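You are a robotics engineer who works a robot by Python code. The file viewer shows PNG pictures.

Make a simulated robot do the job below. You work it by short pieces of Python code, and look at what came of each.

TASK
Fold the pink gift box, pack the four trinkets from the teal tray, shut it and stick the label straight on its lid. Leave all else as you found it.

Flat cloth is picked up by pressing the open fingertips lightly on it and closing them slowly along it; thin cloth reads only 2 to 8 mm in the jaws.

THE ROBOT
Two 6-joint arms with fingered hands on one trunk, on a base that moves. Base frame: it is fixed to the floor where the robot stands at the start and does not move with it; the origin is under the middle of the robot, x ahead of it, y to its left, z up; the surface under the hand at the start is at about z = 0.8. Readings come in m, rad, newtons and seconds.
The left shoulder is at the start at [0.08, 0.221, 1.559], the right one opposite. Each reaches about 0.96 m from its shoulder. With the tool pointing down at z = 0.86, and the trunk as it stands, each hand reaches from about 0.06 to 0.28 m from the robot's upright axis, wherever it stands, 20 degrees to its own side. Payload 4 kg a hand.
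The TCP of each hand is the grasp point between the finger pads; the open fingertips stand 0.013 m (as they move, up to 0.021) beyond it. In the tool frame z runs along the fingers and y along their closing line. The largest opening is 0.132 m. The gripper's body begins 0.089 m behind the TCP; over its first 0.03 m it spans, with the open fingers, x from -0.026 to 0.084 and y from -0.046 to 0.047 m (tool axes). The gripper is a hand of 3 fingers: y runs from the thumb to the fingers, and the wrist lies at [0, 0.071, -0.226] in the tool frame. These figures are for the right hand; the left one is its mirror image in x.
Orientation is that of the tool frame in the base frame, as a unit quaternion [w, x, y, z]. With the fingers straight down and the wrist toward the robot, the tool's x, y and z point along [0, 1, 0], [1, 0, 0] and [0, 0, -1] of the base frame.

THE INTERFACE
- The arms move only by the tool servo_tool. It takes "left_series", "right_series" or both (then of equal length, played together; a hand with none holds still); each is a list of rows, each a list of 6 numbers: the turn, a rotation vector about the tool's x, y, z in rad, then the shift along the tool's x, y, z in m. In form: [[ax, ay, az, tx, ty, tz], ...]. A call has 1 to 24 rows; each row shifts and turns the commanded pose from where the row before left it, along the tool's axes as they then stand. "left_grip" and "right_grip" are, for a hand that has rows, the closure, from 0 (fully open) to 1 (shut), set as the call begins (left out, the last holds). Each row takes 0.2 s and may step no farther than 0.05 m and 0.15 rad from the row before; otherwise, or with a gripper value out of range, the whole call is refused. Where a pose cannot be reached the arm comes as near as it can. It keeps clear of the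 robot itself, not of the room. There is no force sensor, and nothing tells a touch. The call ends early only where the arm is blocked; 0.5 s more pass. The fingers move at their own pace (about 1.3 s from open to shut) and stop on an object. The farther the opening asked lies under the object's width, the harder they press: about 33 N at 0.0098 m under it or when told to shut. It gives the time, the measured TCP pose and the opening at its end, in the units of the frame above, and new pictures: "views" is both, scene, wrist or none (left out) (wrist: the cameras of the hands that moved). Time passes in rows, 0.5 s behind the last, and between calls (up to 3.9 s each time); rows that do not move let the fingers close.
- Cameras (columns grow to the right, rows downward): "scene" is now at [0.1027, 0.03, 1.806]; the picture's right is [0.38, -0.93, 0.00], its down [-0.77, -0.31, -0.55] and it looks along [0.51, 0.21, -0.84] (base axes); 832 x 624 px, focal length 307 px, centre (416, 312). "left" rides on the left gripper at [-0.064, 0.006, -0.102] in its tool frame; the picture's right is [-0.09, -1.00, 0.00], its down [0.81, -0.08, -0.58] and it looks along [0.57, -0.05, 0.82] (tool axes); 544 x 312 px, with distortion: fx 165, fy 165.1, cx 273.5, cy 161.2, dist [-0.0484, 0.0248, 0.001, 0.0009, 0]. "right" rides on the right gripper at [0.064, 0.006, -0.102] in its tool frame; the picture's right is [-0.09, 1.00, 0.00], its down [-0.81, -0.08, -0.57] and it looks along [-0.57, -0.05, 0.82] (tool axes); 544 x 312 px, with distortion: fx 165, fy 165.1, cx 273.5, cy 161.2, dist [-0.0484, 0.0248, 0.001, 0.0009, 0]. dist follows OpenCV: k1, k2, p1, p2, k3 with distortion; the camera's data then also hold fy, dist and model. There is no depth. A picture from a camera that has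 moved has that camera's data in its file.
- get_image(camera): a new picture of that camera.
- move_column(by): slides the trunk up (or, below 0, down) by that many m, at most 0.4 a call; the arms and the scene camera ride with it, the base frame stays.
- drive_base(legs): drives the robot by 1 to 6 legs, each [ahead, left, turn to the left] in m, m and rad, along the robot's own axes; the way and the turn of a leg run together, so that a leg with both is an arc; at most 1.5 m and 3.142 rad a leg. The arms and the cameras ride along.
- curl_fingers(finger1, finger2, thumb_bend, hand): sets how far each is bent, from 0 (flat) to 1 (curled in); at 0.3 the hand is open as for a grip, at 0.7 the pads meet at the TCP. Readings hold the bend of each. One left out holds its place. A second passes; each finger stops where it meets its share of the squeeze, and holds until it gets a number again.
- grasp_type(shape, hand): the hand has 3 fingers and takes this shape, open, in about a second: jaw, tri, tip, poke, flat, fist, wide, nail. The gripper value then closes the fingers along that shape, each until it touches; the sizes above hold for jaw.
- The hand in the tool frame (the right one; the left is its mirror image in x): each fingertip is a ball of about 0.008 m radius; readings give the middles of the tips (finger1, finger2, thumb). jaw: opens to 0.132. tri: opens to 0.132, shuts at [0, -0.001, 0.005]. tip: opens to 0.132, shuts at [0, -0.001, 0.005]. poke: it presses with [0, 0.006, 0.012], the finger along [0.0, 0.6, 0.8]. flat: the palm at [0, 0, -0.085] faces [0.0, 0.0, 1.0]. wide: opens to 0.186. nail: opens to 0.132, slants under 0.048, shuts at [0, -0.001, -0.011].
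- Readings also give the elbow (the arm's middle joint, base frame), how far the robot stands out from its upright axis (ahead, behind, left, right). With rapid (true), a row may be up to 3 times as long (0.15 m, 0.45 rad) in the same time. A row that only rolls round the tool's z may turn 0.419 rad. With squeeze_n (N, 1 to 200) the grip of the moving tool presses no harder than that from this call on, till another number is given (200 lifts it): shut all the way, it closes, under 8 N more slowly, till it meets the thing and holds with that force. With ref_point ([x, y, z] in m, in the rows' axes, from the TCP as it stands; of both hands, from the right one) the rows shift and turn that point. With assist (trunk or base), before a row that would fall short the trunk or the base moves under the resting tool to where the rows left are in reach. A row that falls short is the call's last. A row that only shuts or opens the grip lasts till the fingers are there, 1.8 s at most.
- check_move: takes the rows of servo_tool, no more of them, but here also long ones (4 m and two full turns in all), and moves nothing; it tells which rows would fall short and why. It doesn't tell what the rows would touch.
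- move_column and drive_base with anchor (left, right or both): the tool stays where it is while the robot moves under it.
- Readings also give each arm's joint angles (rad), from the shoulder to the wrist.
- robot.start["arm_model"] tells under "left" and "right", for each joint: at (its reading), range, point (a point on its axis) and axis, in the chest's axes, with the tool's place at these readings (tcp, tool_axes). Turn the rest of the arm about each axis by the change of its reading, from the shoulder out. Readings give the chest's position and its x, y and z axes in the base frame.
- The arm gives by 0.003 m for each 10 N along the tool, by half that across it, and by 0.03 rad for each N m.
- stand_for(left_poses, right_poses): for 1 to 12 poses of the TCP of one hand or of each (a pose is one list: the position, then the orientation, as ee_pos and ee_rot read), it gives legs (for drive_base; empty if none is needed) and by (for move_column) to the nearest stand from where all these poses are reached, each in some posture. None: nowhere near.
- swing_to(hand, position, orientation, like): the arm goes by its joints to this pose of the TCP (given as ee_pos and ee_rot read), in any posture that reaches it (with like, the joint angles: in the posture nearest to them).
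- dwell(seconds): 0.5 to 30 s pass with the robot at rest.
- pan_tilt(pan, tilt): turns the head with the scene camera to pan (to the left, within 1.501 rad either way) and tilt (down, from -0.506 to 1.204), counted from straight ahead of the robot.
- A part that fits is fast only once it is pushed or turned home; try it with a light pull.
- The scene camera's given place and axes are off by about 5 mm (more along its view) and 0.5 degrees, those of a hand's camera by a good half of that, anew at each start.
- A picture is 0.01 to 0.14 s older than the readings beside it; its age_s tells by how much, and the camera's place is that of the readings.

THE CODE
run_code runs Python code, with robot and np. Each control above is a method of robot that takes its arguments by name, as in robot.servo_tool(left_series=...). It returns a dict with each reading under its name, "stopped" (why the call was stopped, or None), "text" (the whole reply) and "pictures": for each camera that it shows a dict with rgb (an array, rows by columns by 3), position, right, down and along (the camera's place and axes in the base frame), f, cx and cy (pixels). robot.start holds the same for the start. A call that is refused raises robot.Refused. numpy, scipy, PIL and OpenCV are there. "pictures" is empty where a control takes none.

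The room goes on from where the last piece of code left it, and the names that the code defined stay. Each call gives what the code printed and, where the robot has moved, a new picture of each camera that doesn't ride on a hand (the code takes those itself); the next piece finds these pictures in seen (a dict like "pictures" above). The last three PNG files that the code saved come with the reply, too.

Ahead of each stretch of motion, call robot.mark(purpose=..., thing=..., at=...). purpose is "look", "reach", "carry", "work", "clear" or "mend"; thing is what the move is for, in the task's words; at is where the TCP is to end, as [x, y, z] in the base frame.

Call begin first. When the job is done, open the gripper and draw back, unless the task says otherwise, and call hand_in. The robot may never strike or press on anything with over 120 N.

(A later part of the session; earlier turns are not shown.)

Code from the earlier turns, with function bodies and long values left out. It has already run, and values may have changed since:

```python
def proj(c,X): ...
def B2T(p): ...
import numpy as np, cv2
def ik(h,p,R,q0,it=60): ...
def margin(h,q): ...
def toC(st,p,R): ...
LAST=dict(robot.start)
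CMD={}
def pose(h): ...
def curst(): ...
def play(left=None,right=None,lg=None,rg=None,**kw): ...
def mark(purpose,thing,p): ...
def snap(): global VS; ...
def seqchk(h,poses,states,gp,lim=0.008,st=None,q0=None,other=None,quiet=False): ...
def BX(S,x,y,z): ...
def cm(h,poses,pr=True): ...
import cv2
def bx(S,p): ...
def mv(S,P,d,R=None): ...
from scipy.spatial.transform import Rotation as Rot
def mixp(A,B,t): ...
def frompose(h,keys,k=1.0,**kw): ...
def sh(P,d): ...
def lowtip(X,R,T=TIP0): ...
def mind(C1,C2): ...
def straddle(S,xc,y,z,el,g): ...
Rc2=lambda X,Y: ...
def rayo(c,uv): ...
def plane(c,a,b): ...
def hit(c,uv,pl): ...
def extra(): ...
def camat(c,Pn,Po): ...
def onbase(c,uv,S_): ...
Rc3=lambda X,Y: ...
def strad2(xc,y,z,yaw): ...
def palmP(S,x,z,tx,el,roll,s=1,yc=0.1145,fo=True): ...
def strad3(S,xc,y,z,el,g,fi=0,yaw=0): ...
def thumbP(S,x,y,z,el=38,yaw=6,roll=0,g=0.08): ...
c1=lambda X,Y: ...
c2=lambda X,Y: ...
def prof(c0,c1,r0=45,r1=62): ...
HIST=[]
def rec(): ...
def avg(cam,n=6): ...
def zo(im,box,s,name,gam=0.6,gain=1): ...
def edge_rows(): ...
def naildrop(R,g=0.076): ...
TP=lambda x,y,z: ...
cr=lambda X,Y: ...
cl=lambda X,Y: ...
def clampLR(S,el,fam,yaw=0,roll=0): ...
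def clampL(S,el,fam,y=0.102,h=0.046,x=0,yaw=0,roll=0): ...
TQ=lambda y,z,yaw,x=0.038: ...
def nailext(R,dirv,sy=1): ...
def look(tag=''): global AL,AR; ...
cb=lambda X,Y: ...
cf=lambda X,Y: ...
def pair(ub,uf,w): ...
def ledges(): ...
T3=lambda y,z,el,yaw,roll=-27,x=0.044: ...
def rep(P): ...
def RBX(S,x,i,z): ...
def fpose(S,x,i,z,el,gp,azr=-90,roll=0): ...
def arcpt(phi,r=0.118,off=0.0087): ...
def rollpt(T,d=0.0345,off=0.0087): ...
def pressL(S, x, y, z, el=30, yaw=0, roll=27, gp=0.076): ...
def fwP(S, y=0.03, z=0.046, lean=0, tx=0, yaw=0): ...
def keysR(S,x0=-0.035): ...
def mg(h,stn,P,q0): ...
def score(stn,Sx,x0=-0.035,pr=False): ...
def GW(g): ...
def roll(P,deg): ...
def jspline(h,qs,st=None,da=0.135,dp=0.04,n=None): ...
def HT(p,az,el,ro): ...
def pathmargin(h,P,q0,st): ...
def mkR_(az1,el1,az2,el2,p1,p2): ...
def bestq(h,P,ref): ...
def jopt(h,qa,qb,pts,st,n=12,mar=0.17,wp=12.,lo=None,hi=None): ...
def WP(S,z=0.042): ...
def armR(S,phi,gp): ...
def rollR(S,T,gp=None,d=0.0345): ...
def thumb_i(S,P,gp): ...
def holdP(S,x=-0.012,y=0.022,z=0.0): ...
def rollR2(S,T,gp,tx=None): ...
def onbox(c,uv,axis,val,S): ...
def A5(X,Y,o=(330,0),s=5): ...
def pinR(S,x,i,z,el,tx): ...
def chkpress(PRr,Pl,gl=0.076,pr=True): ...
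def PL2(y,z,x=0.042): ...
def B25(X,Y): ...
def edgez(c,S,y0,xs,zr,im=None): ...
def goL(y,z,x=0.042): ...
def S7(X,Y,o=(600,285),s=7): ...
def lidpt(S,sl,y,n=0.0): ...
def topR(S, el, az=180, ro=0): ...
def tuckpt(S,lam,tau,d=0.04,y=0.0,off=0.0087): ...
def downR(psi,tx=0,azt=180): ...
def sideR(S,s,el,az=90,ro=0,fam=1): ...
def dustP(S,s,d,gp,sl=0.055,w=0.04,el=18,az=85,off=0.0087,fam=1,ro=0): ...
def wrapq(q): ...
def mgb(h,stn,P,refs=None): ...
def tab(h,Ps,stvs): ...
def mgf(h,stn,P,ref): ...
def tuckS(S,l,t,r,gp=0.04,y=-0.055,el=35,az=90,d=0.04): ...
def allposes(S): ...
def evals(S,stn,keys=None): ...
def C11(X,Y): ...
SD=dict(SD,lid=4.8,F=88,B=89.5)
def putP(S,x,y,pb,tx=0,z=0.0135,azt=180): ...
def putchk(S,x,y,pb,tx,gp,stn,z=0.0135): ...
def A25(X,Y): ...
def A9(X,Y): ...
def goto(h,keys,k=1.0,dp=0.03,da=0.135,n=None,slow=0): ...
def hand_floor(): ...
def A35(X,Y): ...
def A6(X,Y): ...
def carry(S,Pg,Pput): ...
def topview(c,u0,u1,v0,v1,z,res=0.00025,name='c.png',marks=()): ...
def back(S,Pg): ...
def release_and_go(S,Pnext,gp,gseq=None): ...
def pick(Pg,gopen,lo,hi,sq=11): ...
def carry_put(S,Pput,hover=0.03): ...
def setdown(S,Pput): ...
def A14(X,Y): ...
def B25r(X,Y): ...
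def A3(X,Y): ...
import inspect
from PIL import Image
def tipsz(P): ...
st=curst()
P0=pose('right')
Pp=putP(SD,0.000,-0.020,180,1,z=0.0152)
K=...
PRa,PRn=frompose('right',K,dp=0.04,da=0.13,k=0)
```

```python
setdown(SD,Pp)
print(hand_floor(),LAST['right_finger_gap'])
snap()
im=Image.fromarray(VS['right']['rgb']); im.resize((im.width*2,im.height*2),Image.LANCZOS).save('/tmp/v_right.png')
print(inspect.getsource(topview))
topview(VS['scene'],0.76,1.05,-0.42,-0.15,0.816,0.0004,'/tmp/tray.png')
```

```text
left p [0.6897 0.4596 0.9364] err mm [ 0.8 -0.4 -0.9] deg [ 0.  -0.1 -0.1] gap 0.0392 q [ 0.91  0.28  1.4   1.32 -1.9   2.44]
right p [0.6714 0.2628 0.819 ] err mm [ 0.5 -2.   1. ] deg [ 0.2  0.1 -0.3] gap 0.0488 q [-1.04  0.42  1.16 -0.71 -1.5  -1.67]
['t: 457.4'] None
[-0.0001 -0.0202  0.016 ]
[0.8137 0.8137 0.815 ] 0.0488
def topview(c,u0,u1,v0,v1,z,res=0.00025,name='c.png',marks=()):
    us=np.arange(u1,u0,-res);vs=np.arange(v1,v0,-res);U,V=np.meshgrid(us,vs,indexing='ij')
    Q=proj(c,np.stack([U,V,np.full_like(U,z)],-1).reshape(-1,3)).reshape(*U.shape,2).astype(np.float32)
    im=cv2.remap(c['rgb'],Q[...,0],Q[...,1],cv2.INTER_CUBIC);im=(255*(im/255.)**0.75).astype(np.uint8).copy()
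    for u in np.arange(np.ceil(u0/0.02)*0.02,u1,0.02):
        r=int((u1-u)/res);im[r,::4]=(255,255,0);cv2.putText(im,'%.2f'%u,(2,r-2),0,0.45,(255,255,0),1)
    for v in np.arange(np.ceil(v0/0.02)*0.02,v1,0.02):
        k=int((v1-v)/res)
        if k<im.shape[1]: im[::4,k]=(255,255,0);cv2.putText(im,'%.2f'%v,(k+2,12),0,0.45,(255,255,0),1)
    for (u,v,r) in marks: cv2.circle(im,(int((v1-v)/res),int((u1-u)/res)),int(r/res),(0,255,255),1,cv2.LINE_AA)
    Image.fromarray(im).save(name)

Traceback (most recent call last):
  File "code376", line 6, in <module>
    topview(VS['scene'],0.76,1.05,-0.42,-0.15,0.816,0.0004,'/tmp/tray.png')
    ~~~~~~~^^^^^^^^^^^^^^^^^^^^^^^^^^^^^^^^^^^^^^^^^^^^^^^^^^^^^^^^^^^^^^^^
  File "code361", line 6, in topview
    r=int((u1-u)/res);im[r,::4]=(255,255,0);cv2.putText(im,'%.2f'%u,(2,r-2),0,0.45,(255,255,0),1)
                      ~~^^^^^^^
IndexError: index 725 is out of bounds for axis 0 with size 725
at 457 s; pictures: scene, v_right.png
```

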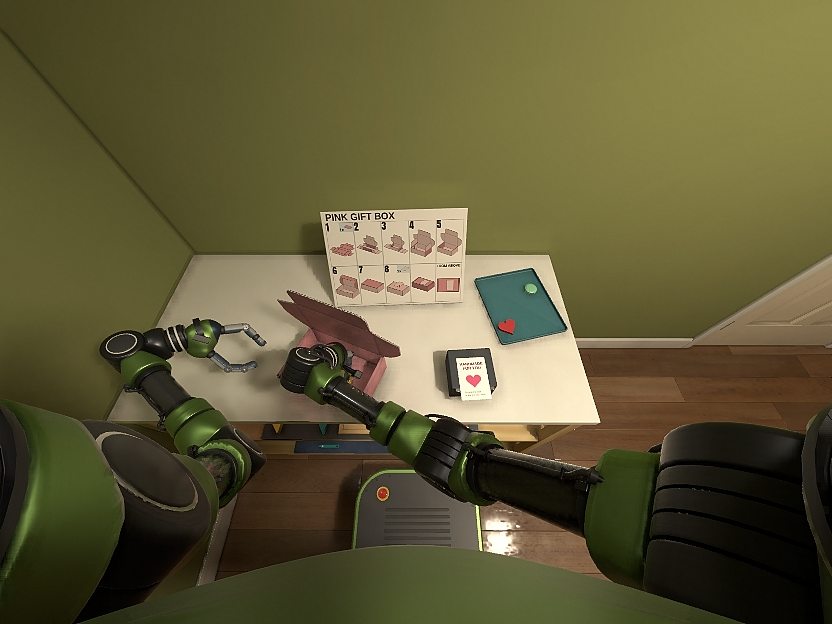

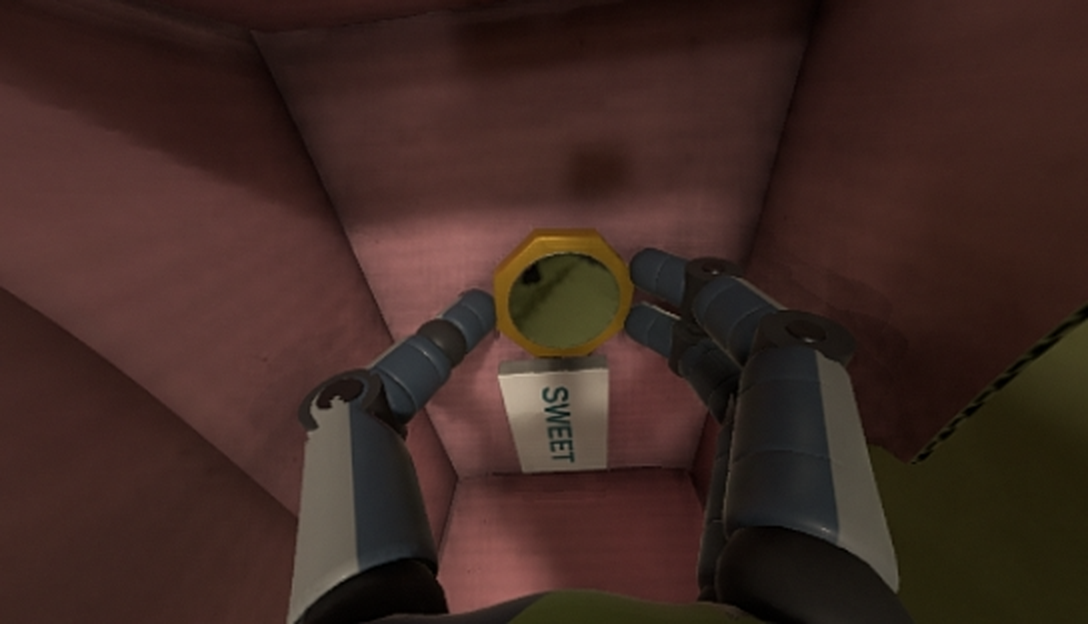

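```python
topview(VS['scene'],0.765,1.05,-0.425,-0.15,0.816,0.0004,'/tmp/tray.png',marks=[(0.979,-0.333,0.0205)])
Pg=(np.array([0.979,-0.333,0.8185]),downR(135,6,180))
print(tipsz(Pg))
for psi in (120,135,150,160):
  for tx,azt in ((0,180),(3,180),(6,180),(6,psi-90),(6,psi+90),(10,psi+90)):
    P=(Pg[0],downR(psi,tx,azt))
    q_,e_=ik('right',*toC(st,*P),np.array([-0.3,0.3,1.0,-0.5,-1.6,-1.0]))[:2]
    print(psi,tx,azt,round(e_,4),np.round(margin('right',q_),2),np.round(q_,2),tipsz(P))
```

```text
[0.8103 0.8121 0.8164]
120 0 180 0.0 [1.71 1.3  0.34 2.16 1.13 1.1 ] [ 0.16  0.87  0.37 -0.7  -0.88 -1.9 ] [0.8137 0.8137 0.8141]
120 3 180 0.0001 [1.7  1.4  0.53 2.19 1.1  1.06] [ 0.17  0.76  0.57 -0.67 -0.91 -1.94] [0.8122 0.8134 0.8149]
120 6 180 0.0 [1.7  1.47 0.64 2.2  1.11 1.06] [ 0.17  0.7   0.68 -0.66 -0.9  -1.94] [0.8108 0.8131 0.8157]
120 6 30 0.0205 [ 1.73  1.12 -0.01  2.06  1.17  1.2 ] [ 0.14  1.04  0.02 -0.8  -0.84 -1.8 ] [0.815  0.8124 0.8141]
120 6 210 0.0 [1.68 1.45 0.61 2.27 1.11 1.02] [ 0.19  0.72  0.65 -0.59 -0.9  -1.99] [0.8125 0.815  0.8141]
120 10 210 0.0 [1.66 1.5  0.72 2.33 1.13 0.99] [ 0.2   0.66  0.75 -0.53 -0.87 -2.01] [0.8117 0.8159 0.8142]
135 0 180 0.0 [1.68 1.41 0.56 2.34 1.2  0.72] [ 0.18  0.75  0.59 -0.52 -0.81 -2.29] [0.8137 0.8137 0.8141]
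135 3 180 0.0 [1.68 1.48 0.67 2.35 1.21 0.71] [ 0.19  0.69  0.7  -0.51 -0.8  -2.29] [0.812  0.8129 0.8152]
135 6 180 0.0001 [1.68 1.53 0.75 2.36 1.23 0.72] [ 0.19  0.64  0.78 -0.51 -0.78 -2.28] [0.8103 0.8121 0.8164]
135 6 45 0.0 [1.71 1.27 0.27 2.18 1.24 0.85] [ 0.15  0.9   0.3  -0.69 -0.77 -2.16] [0.815  0.8124 0.8141]
135 6 225 0.0 [1.65 1.49 0.69 2.46 1.22 0.65] [ 0.22  0.68  0.72 -0.4  -0.79 -2.35] [0.8125 0.815  0.8141]
135 10 225 0.0 [1.63 1.52 0.75 2.54 1.24 0.62] [ 0.24  0.64  0.78 -0.32 -0.76 -2.38] [0.8117 0.8159 0.8142]
150 0 180 0.0001 [1.66 1.46 0.65 2.57 1.27 0.32] [ 0.21  0.7   0.68 -0.29 -0.73 -2.68] [0.8137 0.8137 0.8141]
150 3 180 0.0 [1.65 1.52 0.74 2.58 1.29 0.32] [ 0.22  0.65  0.77 -0.28 -0.71 -2.68] [0.8118 0.8125 0.8155]
150 6 180 0.0 [1.65 1.56 0.8  2.59 1.32 0.32] [ 0.22  0.6   0.84 -0.27 -0.69 -2.68] [0.8099 0.8113 0.8169]
150 6 60 0.0 [1.69 1.41 0.56 2.42 1.26 0.4 ] [ 0.18  0.75  0.59 -0.45 -0.74 -2.6 ] [0.815  0.8124 0.8141]
150 6 240 0.0 [1.62 1.49 0.71 2.72 1.29 0.24] [ 0.25  0.67  0.74 -0.14 -0.72 -2.76] [0.8125 0.815  0.8141]
150 10 240 0.0 [1.59 1.51 0.73 2.82 1.31 0.19] [ 0.28  0.65  0.76 -0.04 -0.7  -2.81] [0.8117 0.8159 0.8142]
160 0 180 0.0 [1.64 1.48 0.67 2.75 1.3  0.03] [ 0.23  0.69  0.71 -0.11 -0.71 -2.97] [0.8137 0.8137 0.8141]
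160 3 180 0.0 [1.63 1.53 0.75 2.77 1.32 0.02] [ 0.24  0.64  0.79 -0.09 -0.68 -2.98] [0.8118 0.8123 0.8156]
160 6 180 0.0 [1.63 1.57 0.82 2.78 1.35 0.02] [ 0.24  0.59  0.85 -0.08 -0.65 -2.99] [0.8099 0.8108 0.8171]
160 6 70 0.0 [1.67 1.46 0.64 2.59 1.3  0.12] [ 0.19  0.71  0.67 -0.27 -0.71 -2.88] [0.815  0.8124 0.8141]
160 6 250 0.0 [ 1.6   1.48  0.69  2.81  1.31 -0.06] [ 0.27  0.68  0.72  0.05 -0.7  -3.06] [0.8125 0.815  0.8141]
160 10 250 0.0001 [ 1.57  1.49  0.68  2.7   1.31 -0.12] [ 0.3   0.68  0.72  0.16 -0.69 -3.12] [0.8117 0.8159 0.8142]
at 457 s; pictures: tray.png
```

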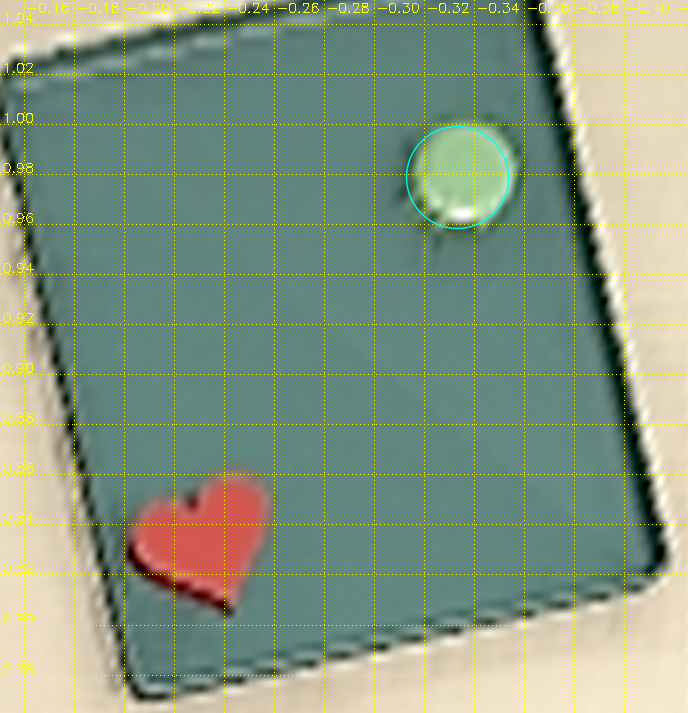

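```python
Pg=(np.array([0.979,-0.334,0.8185]),downR(148,1,148+32))
print(tipsz(Pg))
Ph=sh(Pg,(-0.004,0.004,0.035))
def back2(S,Pg):
    p0=pose('right');y0=bx(S,p0[0])[1]
    Pin=mv(S,p0,(-0.003,0,0.088-max(0,bx(S,p0[0])[2]-0.015)))
    v3=(BX(S,-0.016,min(-0.11,y0-0.06),0.115),p0[1])
    v2=(BX(S,0.0,-0.235,0.125),mixp(p0,Pg,0.1)[1])
    v1=(np.array([0.735,-0.14,0.93]),mixp(p0,Pg,0.6)[1])
    return [Pin,v3,v2,v1,Pg]
K=back2(SD,Ph)
PRa,PRn=frompose('right',K,dp=0.046,da=0.14,k=0)
seqchk('right',PRn,[SD]*len(PRn),[0.058]*len(PRn),0.012)
c_=CMD['right']
rows=[c_,sh(c_,(0,0,0.003))]+PRa
print(len(rows))
if len(rows)<=24 and cm('right',rows):
    mark('reach','trinkets',Pg[0])
    play(right=rows,rg=GW(0.058)); extra()
    snap()
    im=Image.fromarray(VS['right']['rgb']); im.resize((im.width*2,im.height*2),Image.LANCZOS).save('/tmp/v_right.png')
    topview(VS['right'],0.925,1.045,-0.395,-0.275,0.813,0.0002,'/tmp/tray.png',marks=[(0.979,-0.334,0.0205)])
```

```text
[0.8131 0.8133 0.8146]
right 21 rows; ikerr 0.0001 margin [0.82 0.96 0.32 2.13 0.18 0.28] max step 0.25 other (9,) q end [ 0.21  0.64  0.9  -0.28 -0.87 -2.69]
    ('th0', 'lid') rows 1-1 min 10.2 mm at 1
    ('th1', 'lid') rows 1-1 min 11.7 mm at 1
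23
   CM: every row is in reach
left p [0.6894 0.4592 0.9366] err mm [ 0.5 -0.8 -0.7] deg [ 0.  -0.1 -0.1] gap 0.0392 q [ 0.91  0.28  1.4   1.32 -1.9   2.44]
right p [ 0.9747 -0.3337  0.8507] err mm [-0.3 -3.7 -2.8] deg [ 0.3  0.1 -0. ] gap 0.0581 q [ 0.22  0.62  0.93 -0.26 -0.88 -2.71]
['t: 463.4'] None
at 463 s; pictures: scene, v_right.png, tray.png
```

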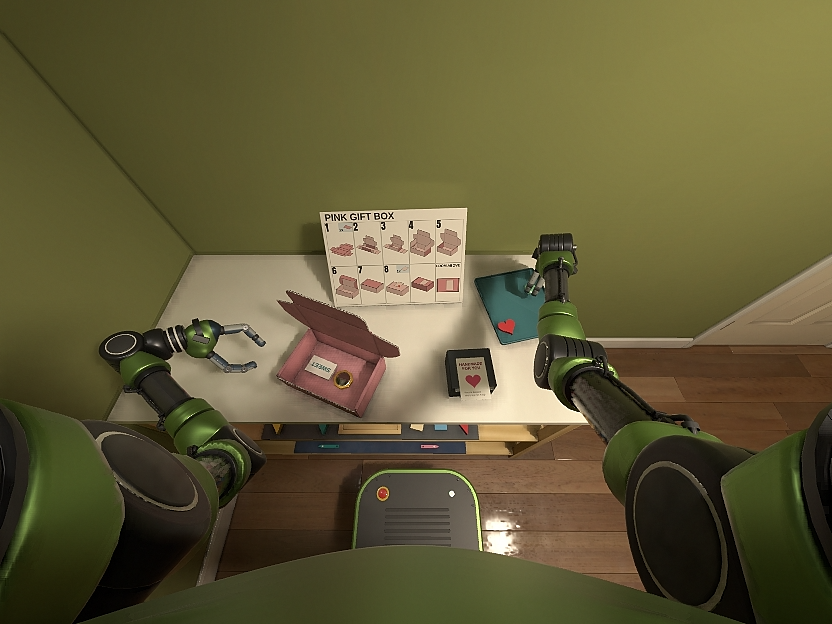

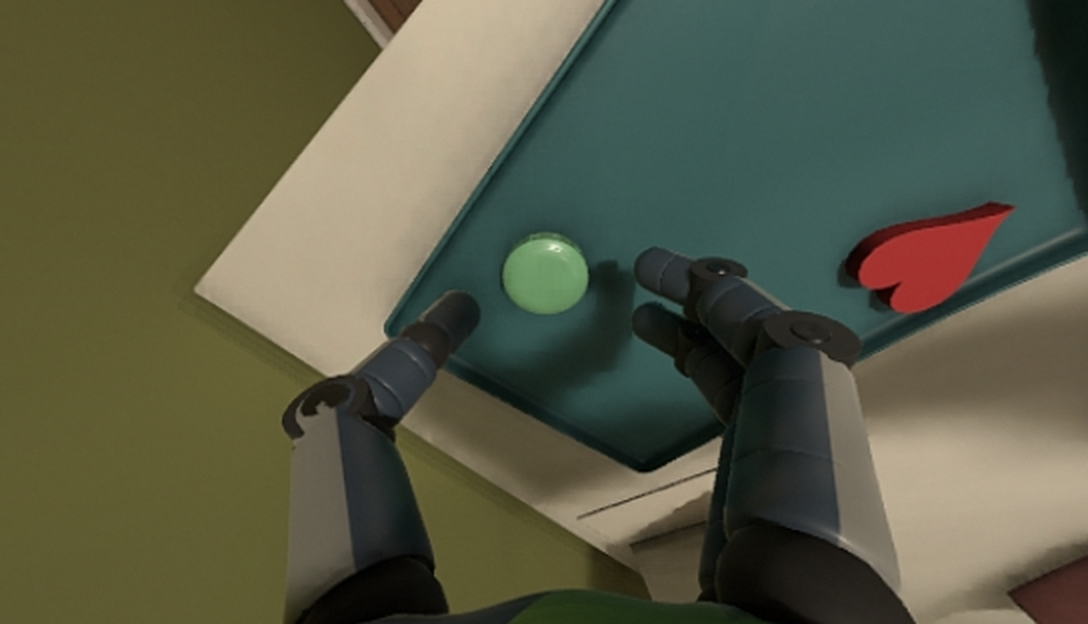

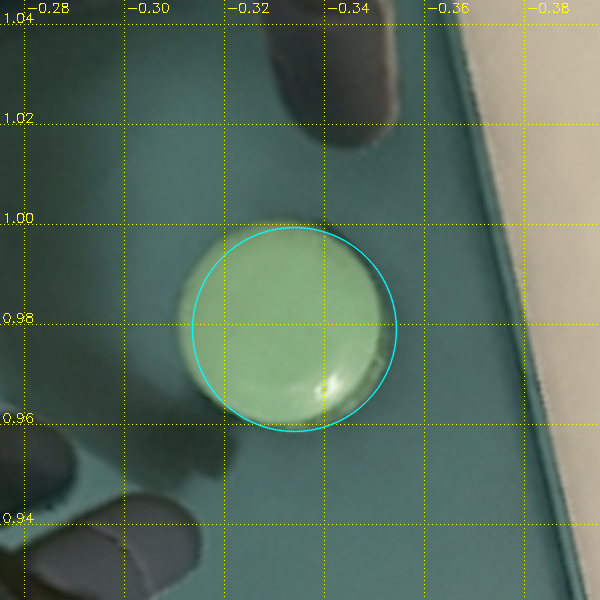

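```python
Pg=(np.array([0.980,-0.333,0.8185]),Pg[1])
ok=pick(Pg,0.058,0.033,0.044,sq=9)
print(ok)
snap()
im=Image.fromarray(VS['right']['rgb']); im.crop((180,70,380,220)).resize((1000,750),Image.LANCZOS).save('/tmp/v_right.png')
```

```text
left p [0.6897 0.4592 0.9366] err mm [ 0.7 -0.8 -0.7] deg [ 0.1  0.1 -0.2] gap 0.0392 q [ 0.91  0.28  1.4   1.32 -1.9   2.44]
right p [ 0.98   -0.3339  0.8193] err mm [-0.2 -3.8 -0.6] deg [0.2 0.1 0.1] gap 0.058 q [ 0.22  0.68  0.74 -0.3  -0.75 -2.65]
tips z [0.8142 0.8136 0.8166] err [ 0.     -0.0009  0.0008]
left p [0.6897 0.4593 0.9366] err mm [ 0.8 -0.7 -0.7] deg [ 0.   0.1 -0.2] gap 0.0392 q [ 0.91  0.29  1.4   1.32 -1.9   2.44]
right p [ 0.9802 -0.3342  0.8184] err mm [ 0.  -4.2 -0.7] deg [0.4 0.1 0.1] gap 0.0343 q [ 0.22  0.67  0.74 -0.3  -0.75 -2.65]
tips z [0.8125 0.8137 0.8154] [[0.012, 0.0247, 0.0055], [-0.0123, 0.0266, 0.0046], [-0.0002, -0.0239, 0.0032]]
True
at 467 s; pictures: scene, v_right.png
```

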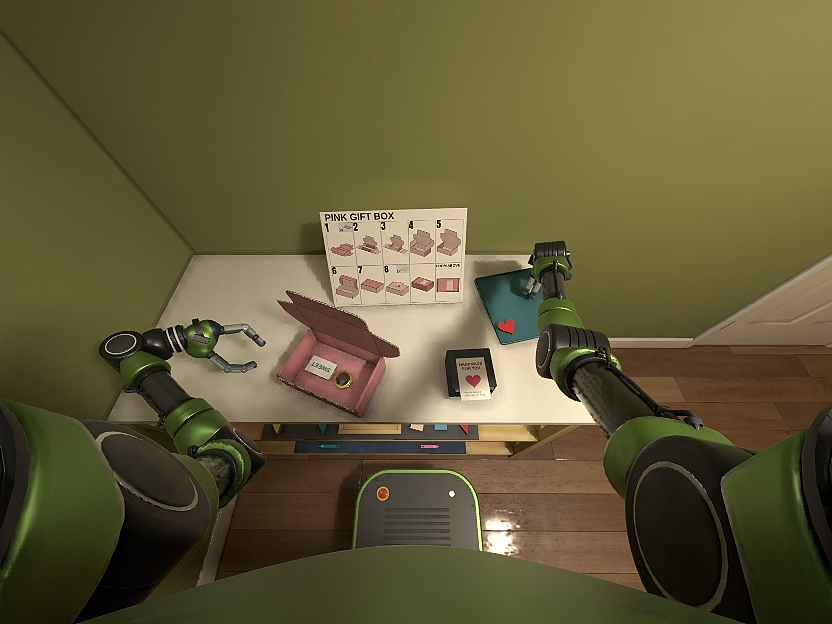

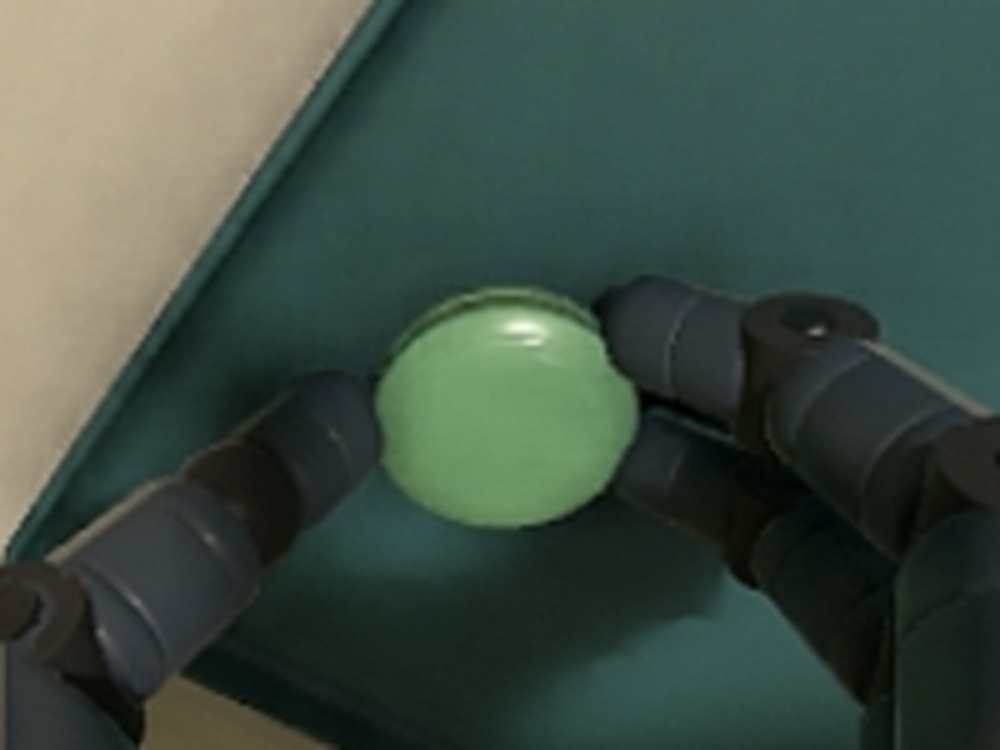

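```python
g0=LAST['right_finger_gap']
Pp=putP(SD,0.000,-0.073,180,1,z=0.0145)
print(putchk(SD,0.0,-0.073,180,1,0.05,st,z=0.0145))
P0=pose('right');c_=CMD['right']
mark('carry','trinkets',Pp[0])
play(right=[sh(c_,(0,0,0.006)),sh(c_,(-0.002,0.002,0.02)),sh(c_,(-0.008,0.008,0.034))])
print(g0,LAST['right_finger_gap'],LAST['right_fingertips'])
snap()
im=Image.fromarray(VS['right']['rgb']); im.crop((180,70,380,220)).resize((1000,750),Image.LANCZOS).save('/tmp/v_right.png')
P1=pose('right')
K=[(np.array([0.86,-0.25,0.90]),mixp(P1,Pp,0.15)[1]),(np.array([0.725,-0.14,0.93]),mixp(P1,Pp,0.45)[1]),(BX(SD,0.002,-0.235,0.125),mixp(P1,Pp,0.92)[1]),(BX(SD,-0.010,-0.135,0.116),Pp[1]),mv(SD,sh(Pp,(0,0,0.084)),(-0.004,-0.003,0)),sh(Pp,(0,0,0.025))]
PRa,PRn=frompose('right',K,dp=0.042,da=0.13,k=0)
seqchk('right',PRn,[SD]*len(PRn),[0.04]*len(PRn),0.012)
print(len(PRa))
```

```text
(0.2800134794708009, np.float64(0.008732770157850858))
left p [0.6897 0.4592 0.9365] err mm [ 0.7 -0.8 -0.8] deg [-0.1  0.2 -0.2] gap 0.0392 q [ 0.91  0.29  1.4   1.32 -1.9   2.44]
right p [ 0.9714 -0.3276  0.8509] err mm [-0.8 -5.6 -2.2] deg [0.3 0.1 0.1] gap 0.0342 q [ 0.21  0.6   0.96 -0.27 -0.9  -2.7 ]
0.0343 0.0342 [[0.012, 0.0247, 0.0055], [-0.0123, 0.0266, 0.0046], [-0.0002, -0.0239, 0.0032]]
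right 20 rows; ikerr 0.0001 margin [0.83 0.95 0.31 2.13 0.19 0.29] max step 0.22 other (9,) q end [-1.03  0.27  1.45 -0.71 -1.59 -1.77]
20
at 468 s; pictures: scene, v_right.png
```

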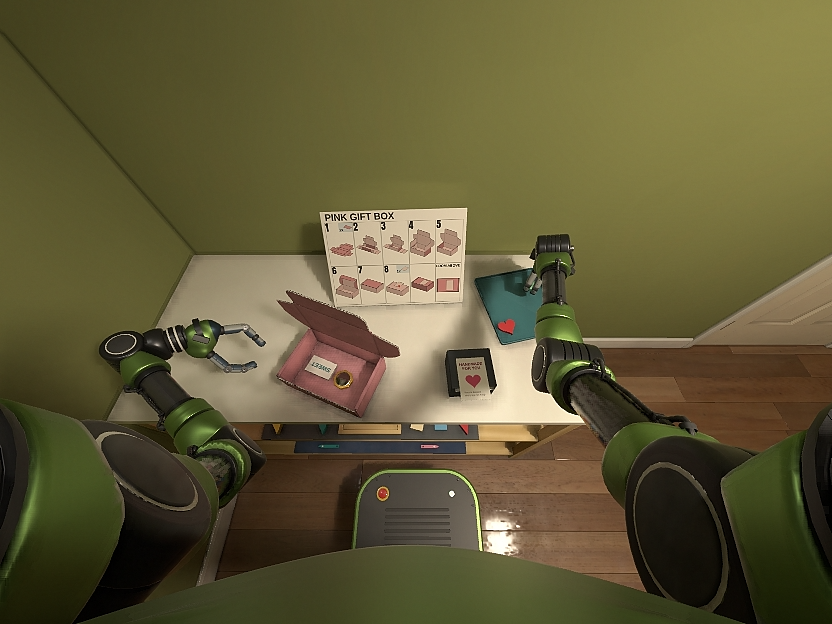

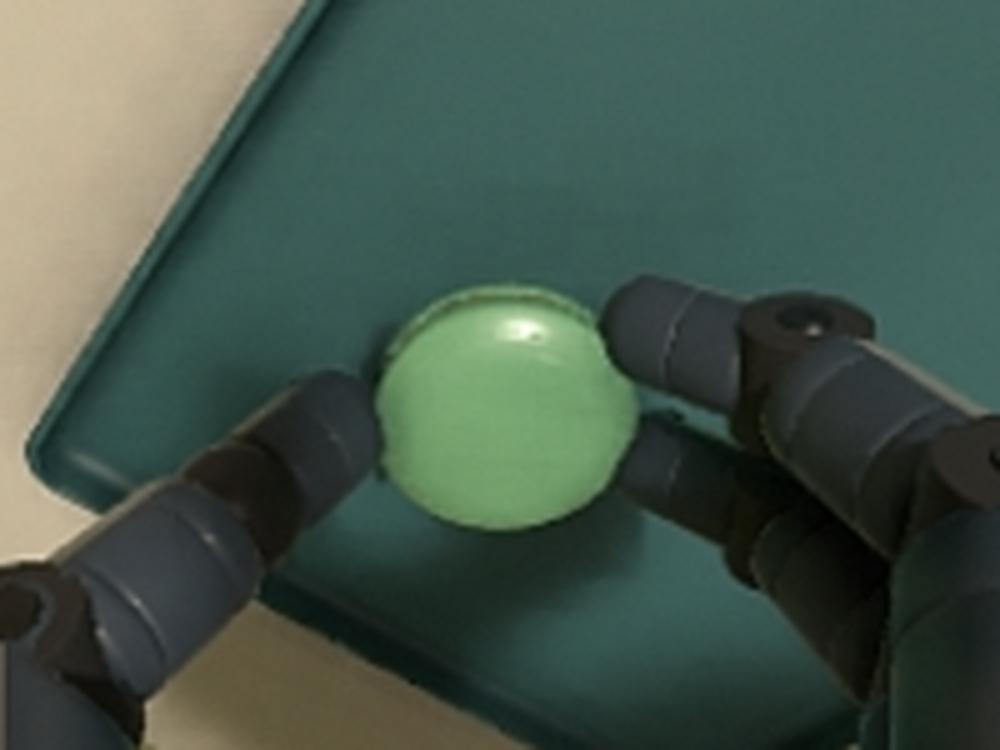

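```python
if cm('right',PRa):
    play(right=PRa); extra()
    print(LAST['right_finger_gap'],bx(SD,pose('right')[0]),hand_floor())
    if LAST['stopped'] is None and abs(LAST['right_finger_gap']-g0)<0.003:
        setdown(SD,Pp); print(hand_floor())
snap()
im=Image.fromarray(VS['right']['rgb']); im.resize((im.width*2,im.height*2),Image.LANCZOS).save('/tmp/v_right.png')
```

```text
CM: every row is in reach
left p [0.6897 0.4598 0.9362] err mm [ 0.8 -0.2 -1.1] deg [-0.1  0.1 -0. ] gap 0.0392 q [ 0.91  0.29  1.4   1.32 -1.9   2.44]
right p [0.6495 0.2126 0.8417] err mm [-1.1 -1.7 -0.8] deg [-0.  -0.  -0.2] gap 0.0342 q [-1.03  0.26  1.47 -0.71 -1.6  -1.78]
['t: 472.5'] None
0.0342 [-0.0004 -0.0749  0.0387] [0.836  0.8366 0.8377]
left p [0.6897 0.4596 0.9364] err mm [ 0.8 -0.4 -0.9] deg [-0.   0.1 -0.2] gap 0.0392 q [ 0.91  0.28  1.4   1.32 -1.9   2.44]
right p [0.6519 0.2126 0.8178] err mm [ 0.4 -3.1  0.1] deg [-0.  -0.  -0.3] gap 0.0342 q [-1.03  0.26  1.4  -0.71 -1.54 -1.73]
['t: 473.6'] None
[ 0.0018 -0.074   0.0148]
[0.8121 0.8122 0.8138]
at 474 s; pictures: scene, v_right.png
```

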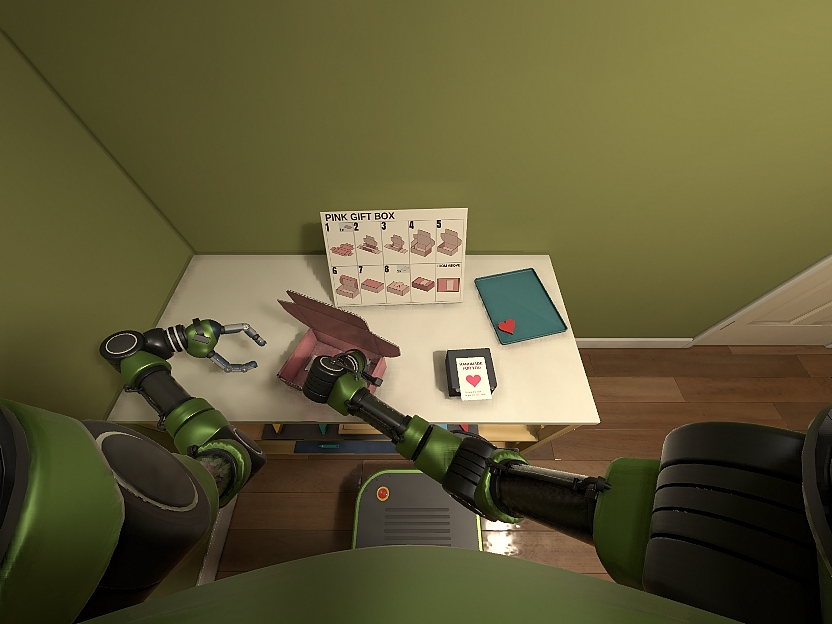

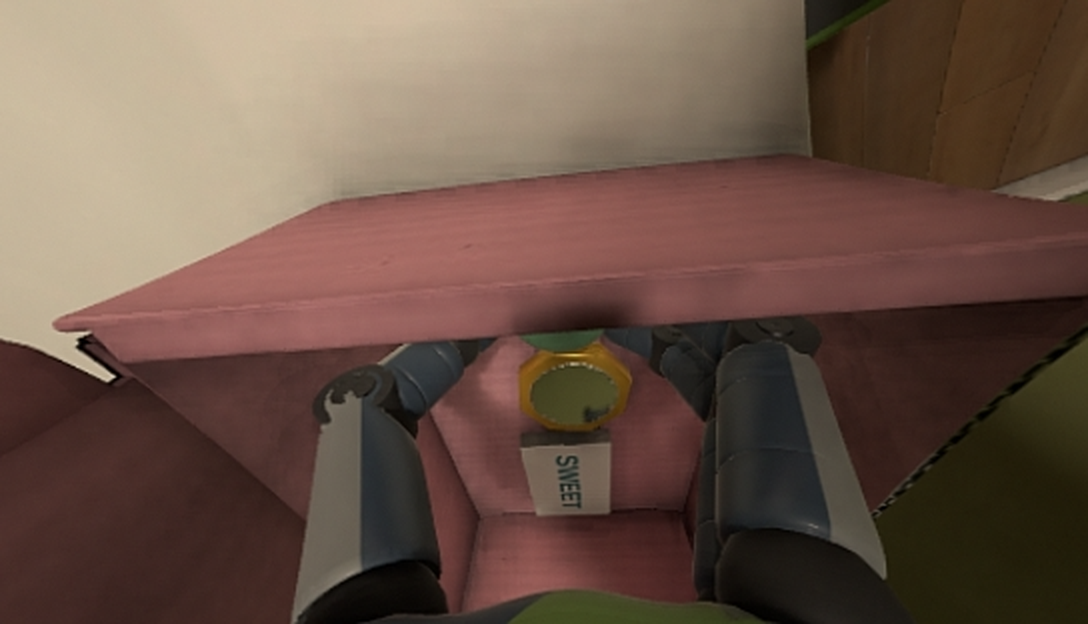

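```python
print(len(HIST),type(HIST[-1]), HIST[-1].keys() if isinstance(HIST[-1],dict) else None)
def heart_outline(cam,z=0.8155,res=0.00025,box=(0.79,0.88,-0.28,-0.185)):
    u0,u1,v0,v1=box
    us=np.arange(u1,u0,-res);vs=np.arange(v1,v0,-res);U,V=np.meshgrid(us,vs,indexing='ij')
    Q=proj(cam,np.stack([U,V,np.full_like(U,z)],-1).reshape(-1,3)).reshape(*U.shape,2).astype(np.float32)
    im=cv2.remap(cam['rgb'],Q[...,0],Q[...,1],cv2.INTER_CUBIC)
    return im,us,vs
ims=[]
for i in range(len(HIST)-14,len(HIST)):
    H=HIST[i]; cam=H['right'] if isinstance(H,dict) else H[-1]['right']
    pq=proj(cam,np.array([[0.835,-0.235,0.8155]]))[0]
    print(i,np.round(pq),)
```

```text
91 <class 'tuple'> None
Traceback (most recent call last):
  File "code382", line 10, in <module>
    H=HIST[i]; cam=H['right'] if isinstance(H,dict) else H[-1]['right']
                                                         ~~~~~^^^^^^^^^
KeyError: 'right'
at 474 s; pictures: none, as the robot has not moved
```

```python
print([type(x) for x in HIST[-1]],[list(x.keys())[:6] if isinstance(x,dict) else x for x in HIST[-1]])
def hcam(i,name='right'):
    for x in HIST[i]:
        if isinstance(x,dict) and name in x and isinstance(x[name],dict) and 'rgb' in x[name]: return x[name]
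for i in range(len(HIST)-16,len(HIST)):
    cam=hcam(i)
    if cam is None: continue
    pq=proj(cam,np.array([[0.835,-0.235,0.8155]]))[0]
    print(i,np.round(pq),np.round(B2T(np.array(cam['position'])) if callable(B2T) else B2T@np.array(cam['position']),3))
```

```text
[<class 'dict'>, <class 'dict'>] [['scene', 'left', 'right'], ['stopped', 'text', 't', 'left_ee_pos', 'left_ee_rot', 'left_finger_gap']]
75 [410. 116.] [ 0.872 -0.118  0.919]
76 [-1292724. -1379693.] [0.576 0.423 1.005]
77 [-1291042. -1240230.] [0.583 0.43  0.92 ]
78 [378.  62.] [ 0.949 -0.048  0.97 ]
79 [435.  66.] [ 0.956 -0.046  0.922]
80 [-1288169. -1069009.] [0.567 0.35  0.948]
81 [195. 169.] [0.643 0.011 1.025]
82 [194. 209.] [0.642 0.016 0.988]
83 [189. 196.] [0.644 0.014 1.007]
84 [189. 196.] [0.644 0.014 1.007]
85 [-1294205. -1053590.] [0.57  0.354 0.942]
86 [-1299549. -1017477.] [0.57  0.357 0.919]
87 [466. 129.] [ 1.001 -0.146  0.952]
88 [528. 145.] [ 1.006 -0.145  0.919]
89 [464. 125.] [ 0.997 -0.139  0.951]
90 [-1282111.  -871525.] [0.562 0.302 0.92 ]
at 474 s; pictures: none, as the robot has not moved
```

```python
ims=[]
for i in (75,79,87):
    topview(hcam(i),0.785,0.885,-0.285,-0.175,0.8155,0.0002,'/tmp/t.png'); ims.append(np.array(Image.open('/tmp/t.png')))
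Image.fromarray(np.concatenate(ims,1)).save('/tmp/heart.png')
```

```text
at 474 s; pictures: t.png, heart.png
```

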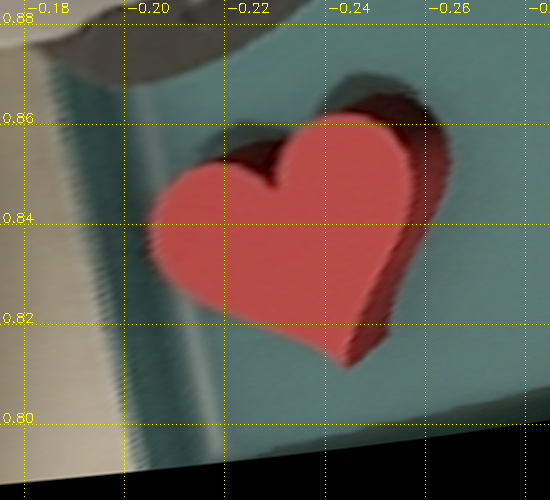

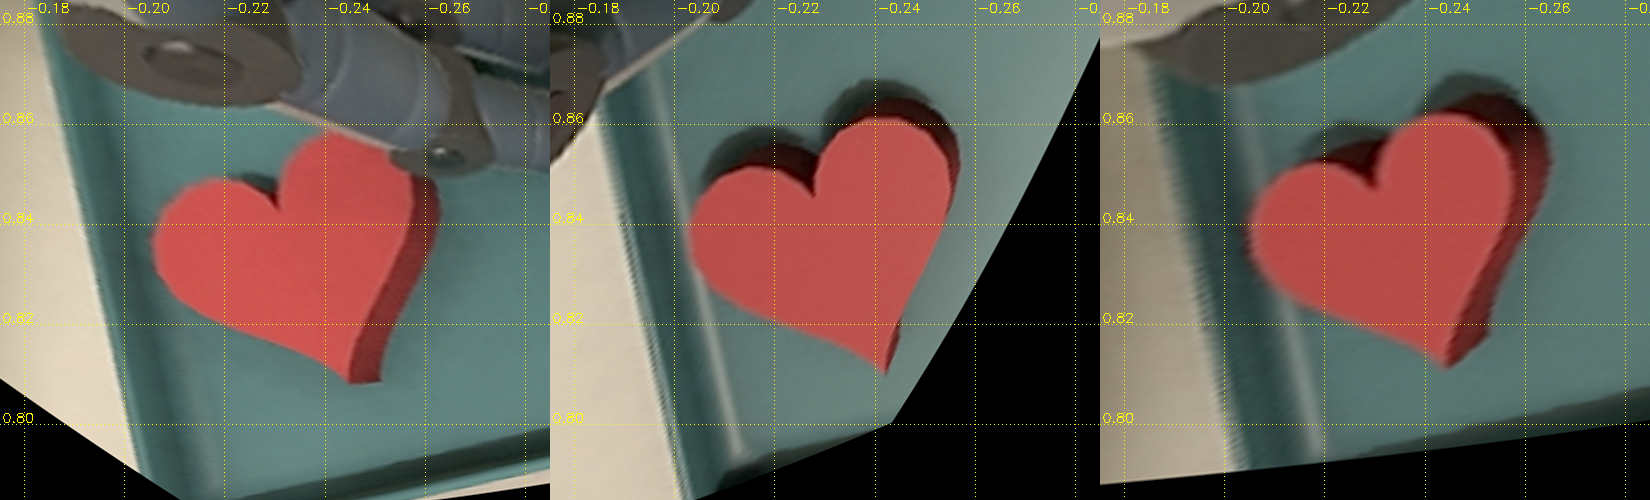

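```python
Pg=(np.array([0.8392,-0.2393,0.8185]),downR(155,1,155))
print(tipsz(Pg))
Ph=sh(Pg,(-0.002,0.002,0.03))
p0=pose('right')
K=[mv(SD,p0,(-0.003,0,0.088)),(BX(SD,-0.012,-0.135,0.115),p0[1]),(BX(SD,0.004,-0.235,0.125),mixp(p0,Pg,0.1)[1]),(np.array([0.735,-0.14,0.925]),mixp(p0,Pg,0.6)[1]),(np.array([0.815,-0.22,0.88]),Pg[1]),Ph]
PRa,PRn=frompose('right',K,dp=0.046,da=0.14,k=0)
seqchk('right',PRn,[SD]*len(PRn),[0.055]*len(PRn),0.012)
c_=CMD['right']
rows=[c_,sh(c_,(0,0,0.003))]+PRa
print(len(rows))
if len(rows)<=24 and cm('right',rows):
    mark('reach','trinkets',Pg[0])
    play(right=rows,rg=GW(0.055)); extra()
    snap()
    im=Image.fromarray(VS['right']['rgb']); im.resize((im.width*2,im.height*2),Image.LANCZOS).save('/tmp/v_right.png')
    tp=[Pg[0]+Pg[1]@np.array(t) for t in LAST['right_fingertips']]
    topview(VS['right'],0.785,0.885,-0.285,-0.175,0.8155,0.00015,'/tmp/tray.png',marks=[(t[0],t[1],0.008) for t in tp])
```

```text
[0.8128 0.8129 0.8145]
right 16 rows; ikerr 0.0000 margin [0.83 0.96 0.33 2.13 0.19 0.24] max step 0.16 other (9,) q end [ 0.08  0.16  1.61 -0.25 -1.1  -2.76]
    ('th0', 'lid') rows 0-1 min 9.0 mm at 1
    ('th1', 'lid') rows 1-1 min 10.5 mm at 1
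18
   CM: every row is in reach
left p [0.6895 0.4593 0.9366] err mm [ 0.6 -0.7 -0.7] deg [-0.   0.1 -0.2] gap 0.0392 q [ 0.91  0.29  1.4   1.32 -1.9   2.44]
right p [ 0.8352 -0.2412  0.8467] err mm [-2.  -3.9 -1.8] deg [-0.2 -0.   0.1] gap 0.0555 q [ 0.1   0.15  1.63 -0.24 -1.1  -2.77]
['t: 478.6'] None
at 479 s; pictures: scene, v_right.png, tray.png
```

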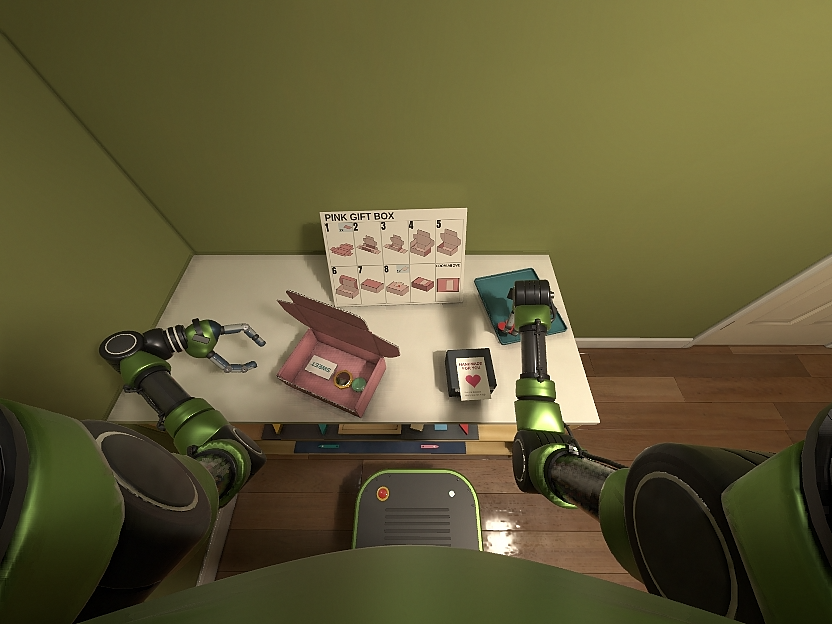

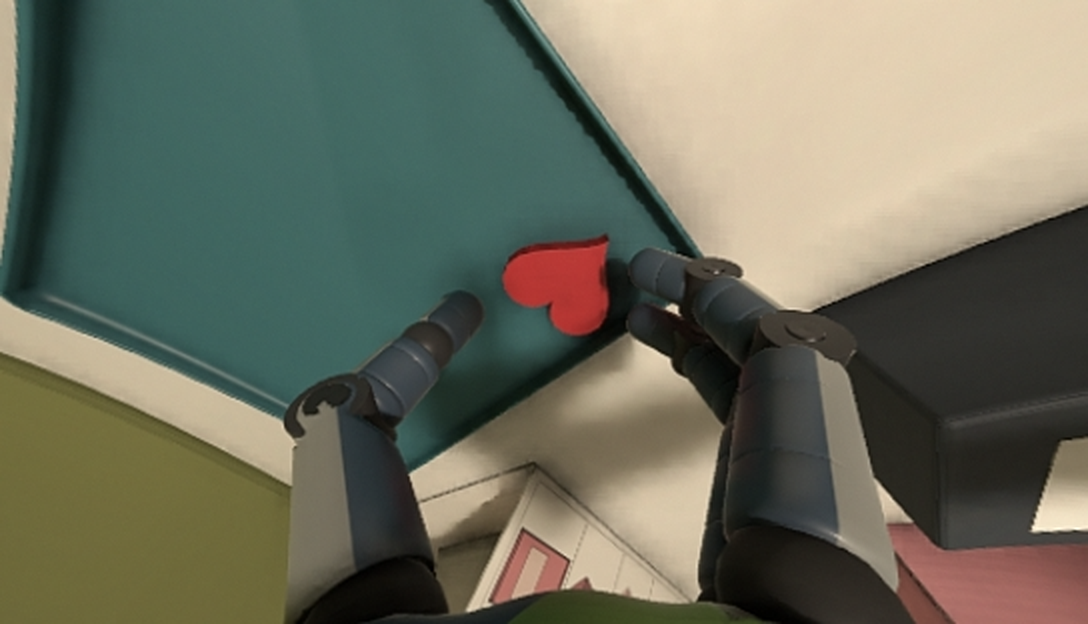

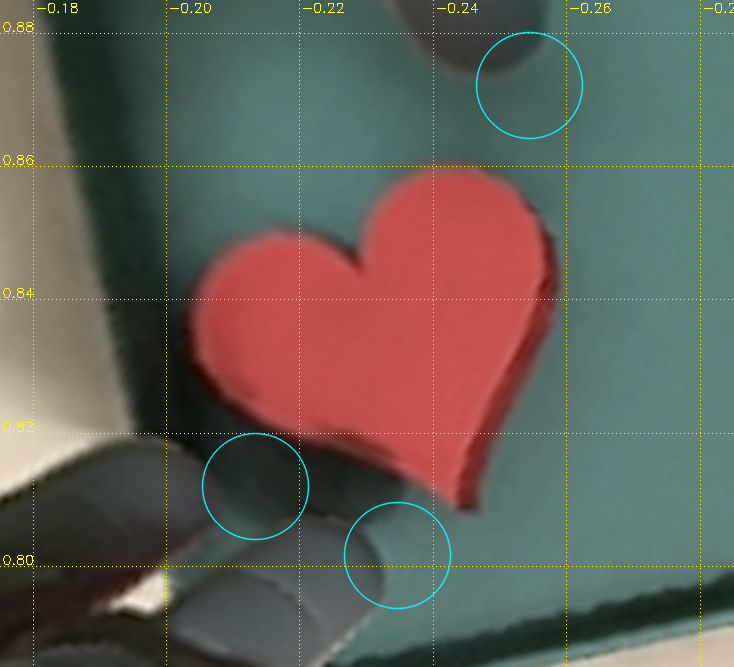

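```python
Pg=(np.array([0.8378,-0.2382,0.8183]),Pg[1])
ok=pick(Pg,0.055,0.040,0.050,sq=9)
print(ok)
snap()
im=Image.fromarray(VS['right']['rgb']); im.crop((180,70,380,220)).resize((1000,750),Image.LANCZOS).save('/tmp/v_right.png')
```

```text
left p [0.6895 0.4595 0.9366] err mm [ 0.5 -0.5 -0.7] deg [-0.   0.1 -0.2] gap 0.0392 q [ 0.91  0.29  1.4   1.32 -1.9   2.44]
right p [ 0.8369 -0.2378  0.8188] err mm [-2.5 -2.7 -0.1] deg [-0.2 -0.   0.1] gap 0.0555 q [ 0.09  0.15  1.54 -0.26 -1.02 -2.74]
tips z [0.8137 0.813  0.8155] err [-0.0009  0.0004  0.0005]
left p [0.6896 0.4596 0.9365] err mm [ 0.6 -0.5 -0.8] deg [-0.   0.1 -0.2] gap 0.0392 q [ 0.91  0.29  1.4   1.32 -1.9   2.44]
right p [ 0.8372 -0.2381  0.8187] err mm [-2.1 -3.   0.3] deg [-0.2 -0.   0.1] gap 0.0444 q [ 0.09  0.15  1.54 -0.26 -1.02 -2.74]
tips z [0.8128 0.8133 0.8153] [[0.0121, 0.031, 0.0053], [-0.0124, 0.0309, 0.0048], [0.0009, -0.0304, 0.004]]
True
at 481 s; pictures: scene, v_right.png
```

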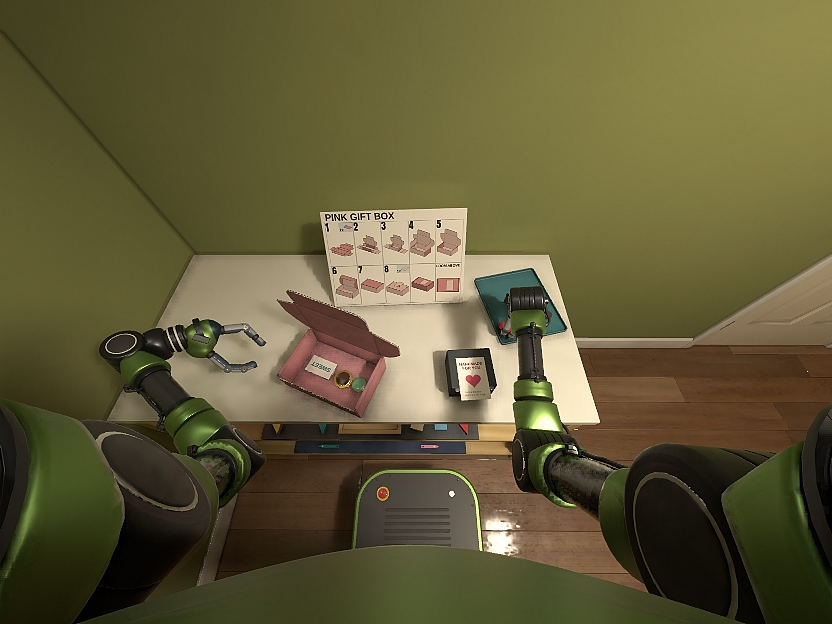

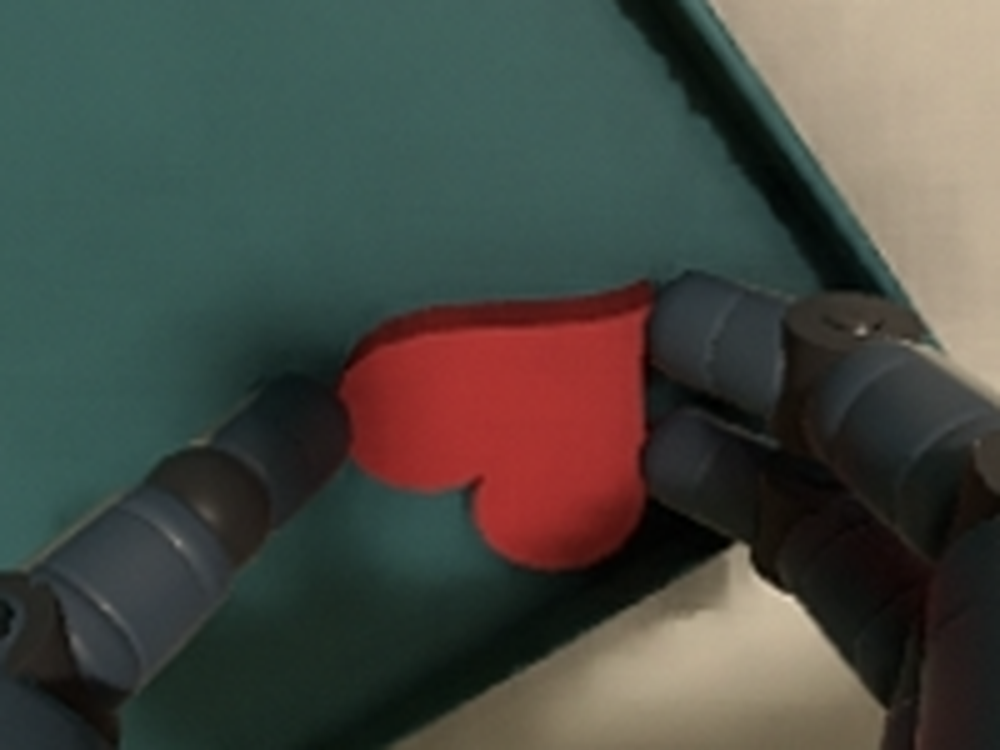

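```python
c_=CMD['right'];p0=pose('right')
pf=c_[0]+c_[1]@np.array([0,0.031,0.005])
Rn=Rot.from_rotvec(np.radians(-2.4)*c_[1][:,0]).as_matrix()
cn=(pf+Rn@(c_[0]-pf)+np.array([0,0,-0.0003]),Rn@c_[1])
print(tipsz(c_),tipsz(cn))
if tipsz(cn)[2]<tipsz(c_)[2]:
    mark('reach','trinkets',p0[0])
    play(right=[c_,cn],rg=GW(0.051)); print(hand_floor())
    play(right=[cn,cn],rg=1.0,squeeze_n=9); print(hand_floor(),LAST['right_fingertips'])
snap()
im=Image.fromarray(VS['right']['rgb']); im.crop((180,70,380,220)).resize((1000,750),Image.LANCZOS).save('/tmp/v_right.png')
```

```text
[0.8126 0.8131 0.815 ] [0.8123 0.8128 0.8121]
left p [0.6895 0.4595 0.9364] err mm [ 0.5 -0.5 -0.9] deg [-0.   0.1 -0.2] gap 0.0392 q [ 0.91  0.29  1.4   1.32 -1.9   2.44]
right p [ 0.84   -0.2382  0.8185] err mm [ 0.4 -3.   1.7] deg [-0.2 -0.5  0.1] gap 0.0498 q [ 0.1   0.18  1.52 -0.24 -1.05 -2.76]
[0.8125 0.8129 0.8136]
left p [0.6897 0.4595 0.9365] err mm [ 0.8 -0.5 -0.8] deg [-0.   0.1 -0.2] gap 0.0392 q [ 0.91  0.29  1.4   1.32 -1.9   2.44]
right p [ 0.84   -0.2379  0.8181] err mm [ 0.4 -2.7  1.3] deg [-0.2 -0.7  0.1] gap 0.046 q [ 0.09  0.17  1.52 -0.24 -1.05 -2.76]
[0.8138 0.8139 0.8146] [[0.0121, 0.0318, 0.0047], [-0.0122, 0.031, 0.0046], [0.0003, -0.0295, 0.0031]]
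at 484 s; pictures: scene, v_right.png
```

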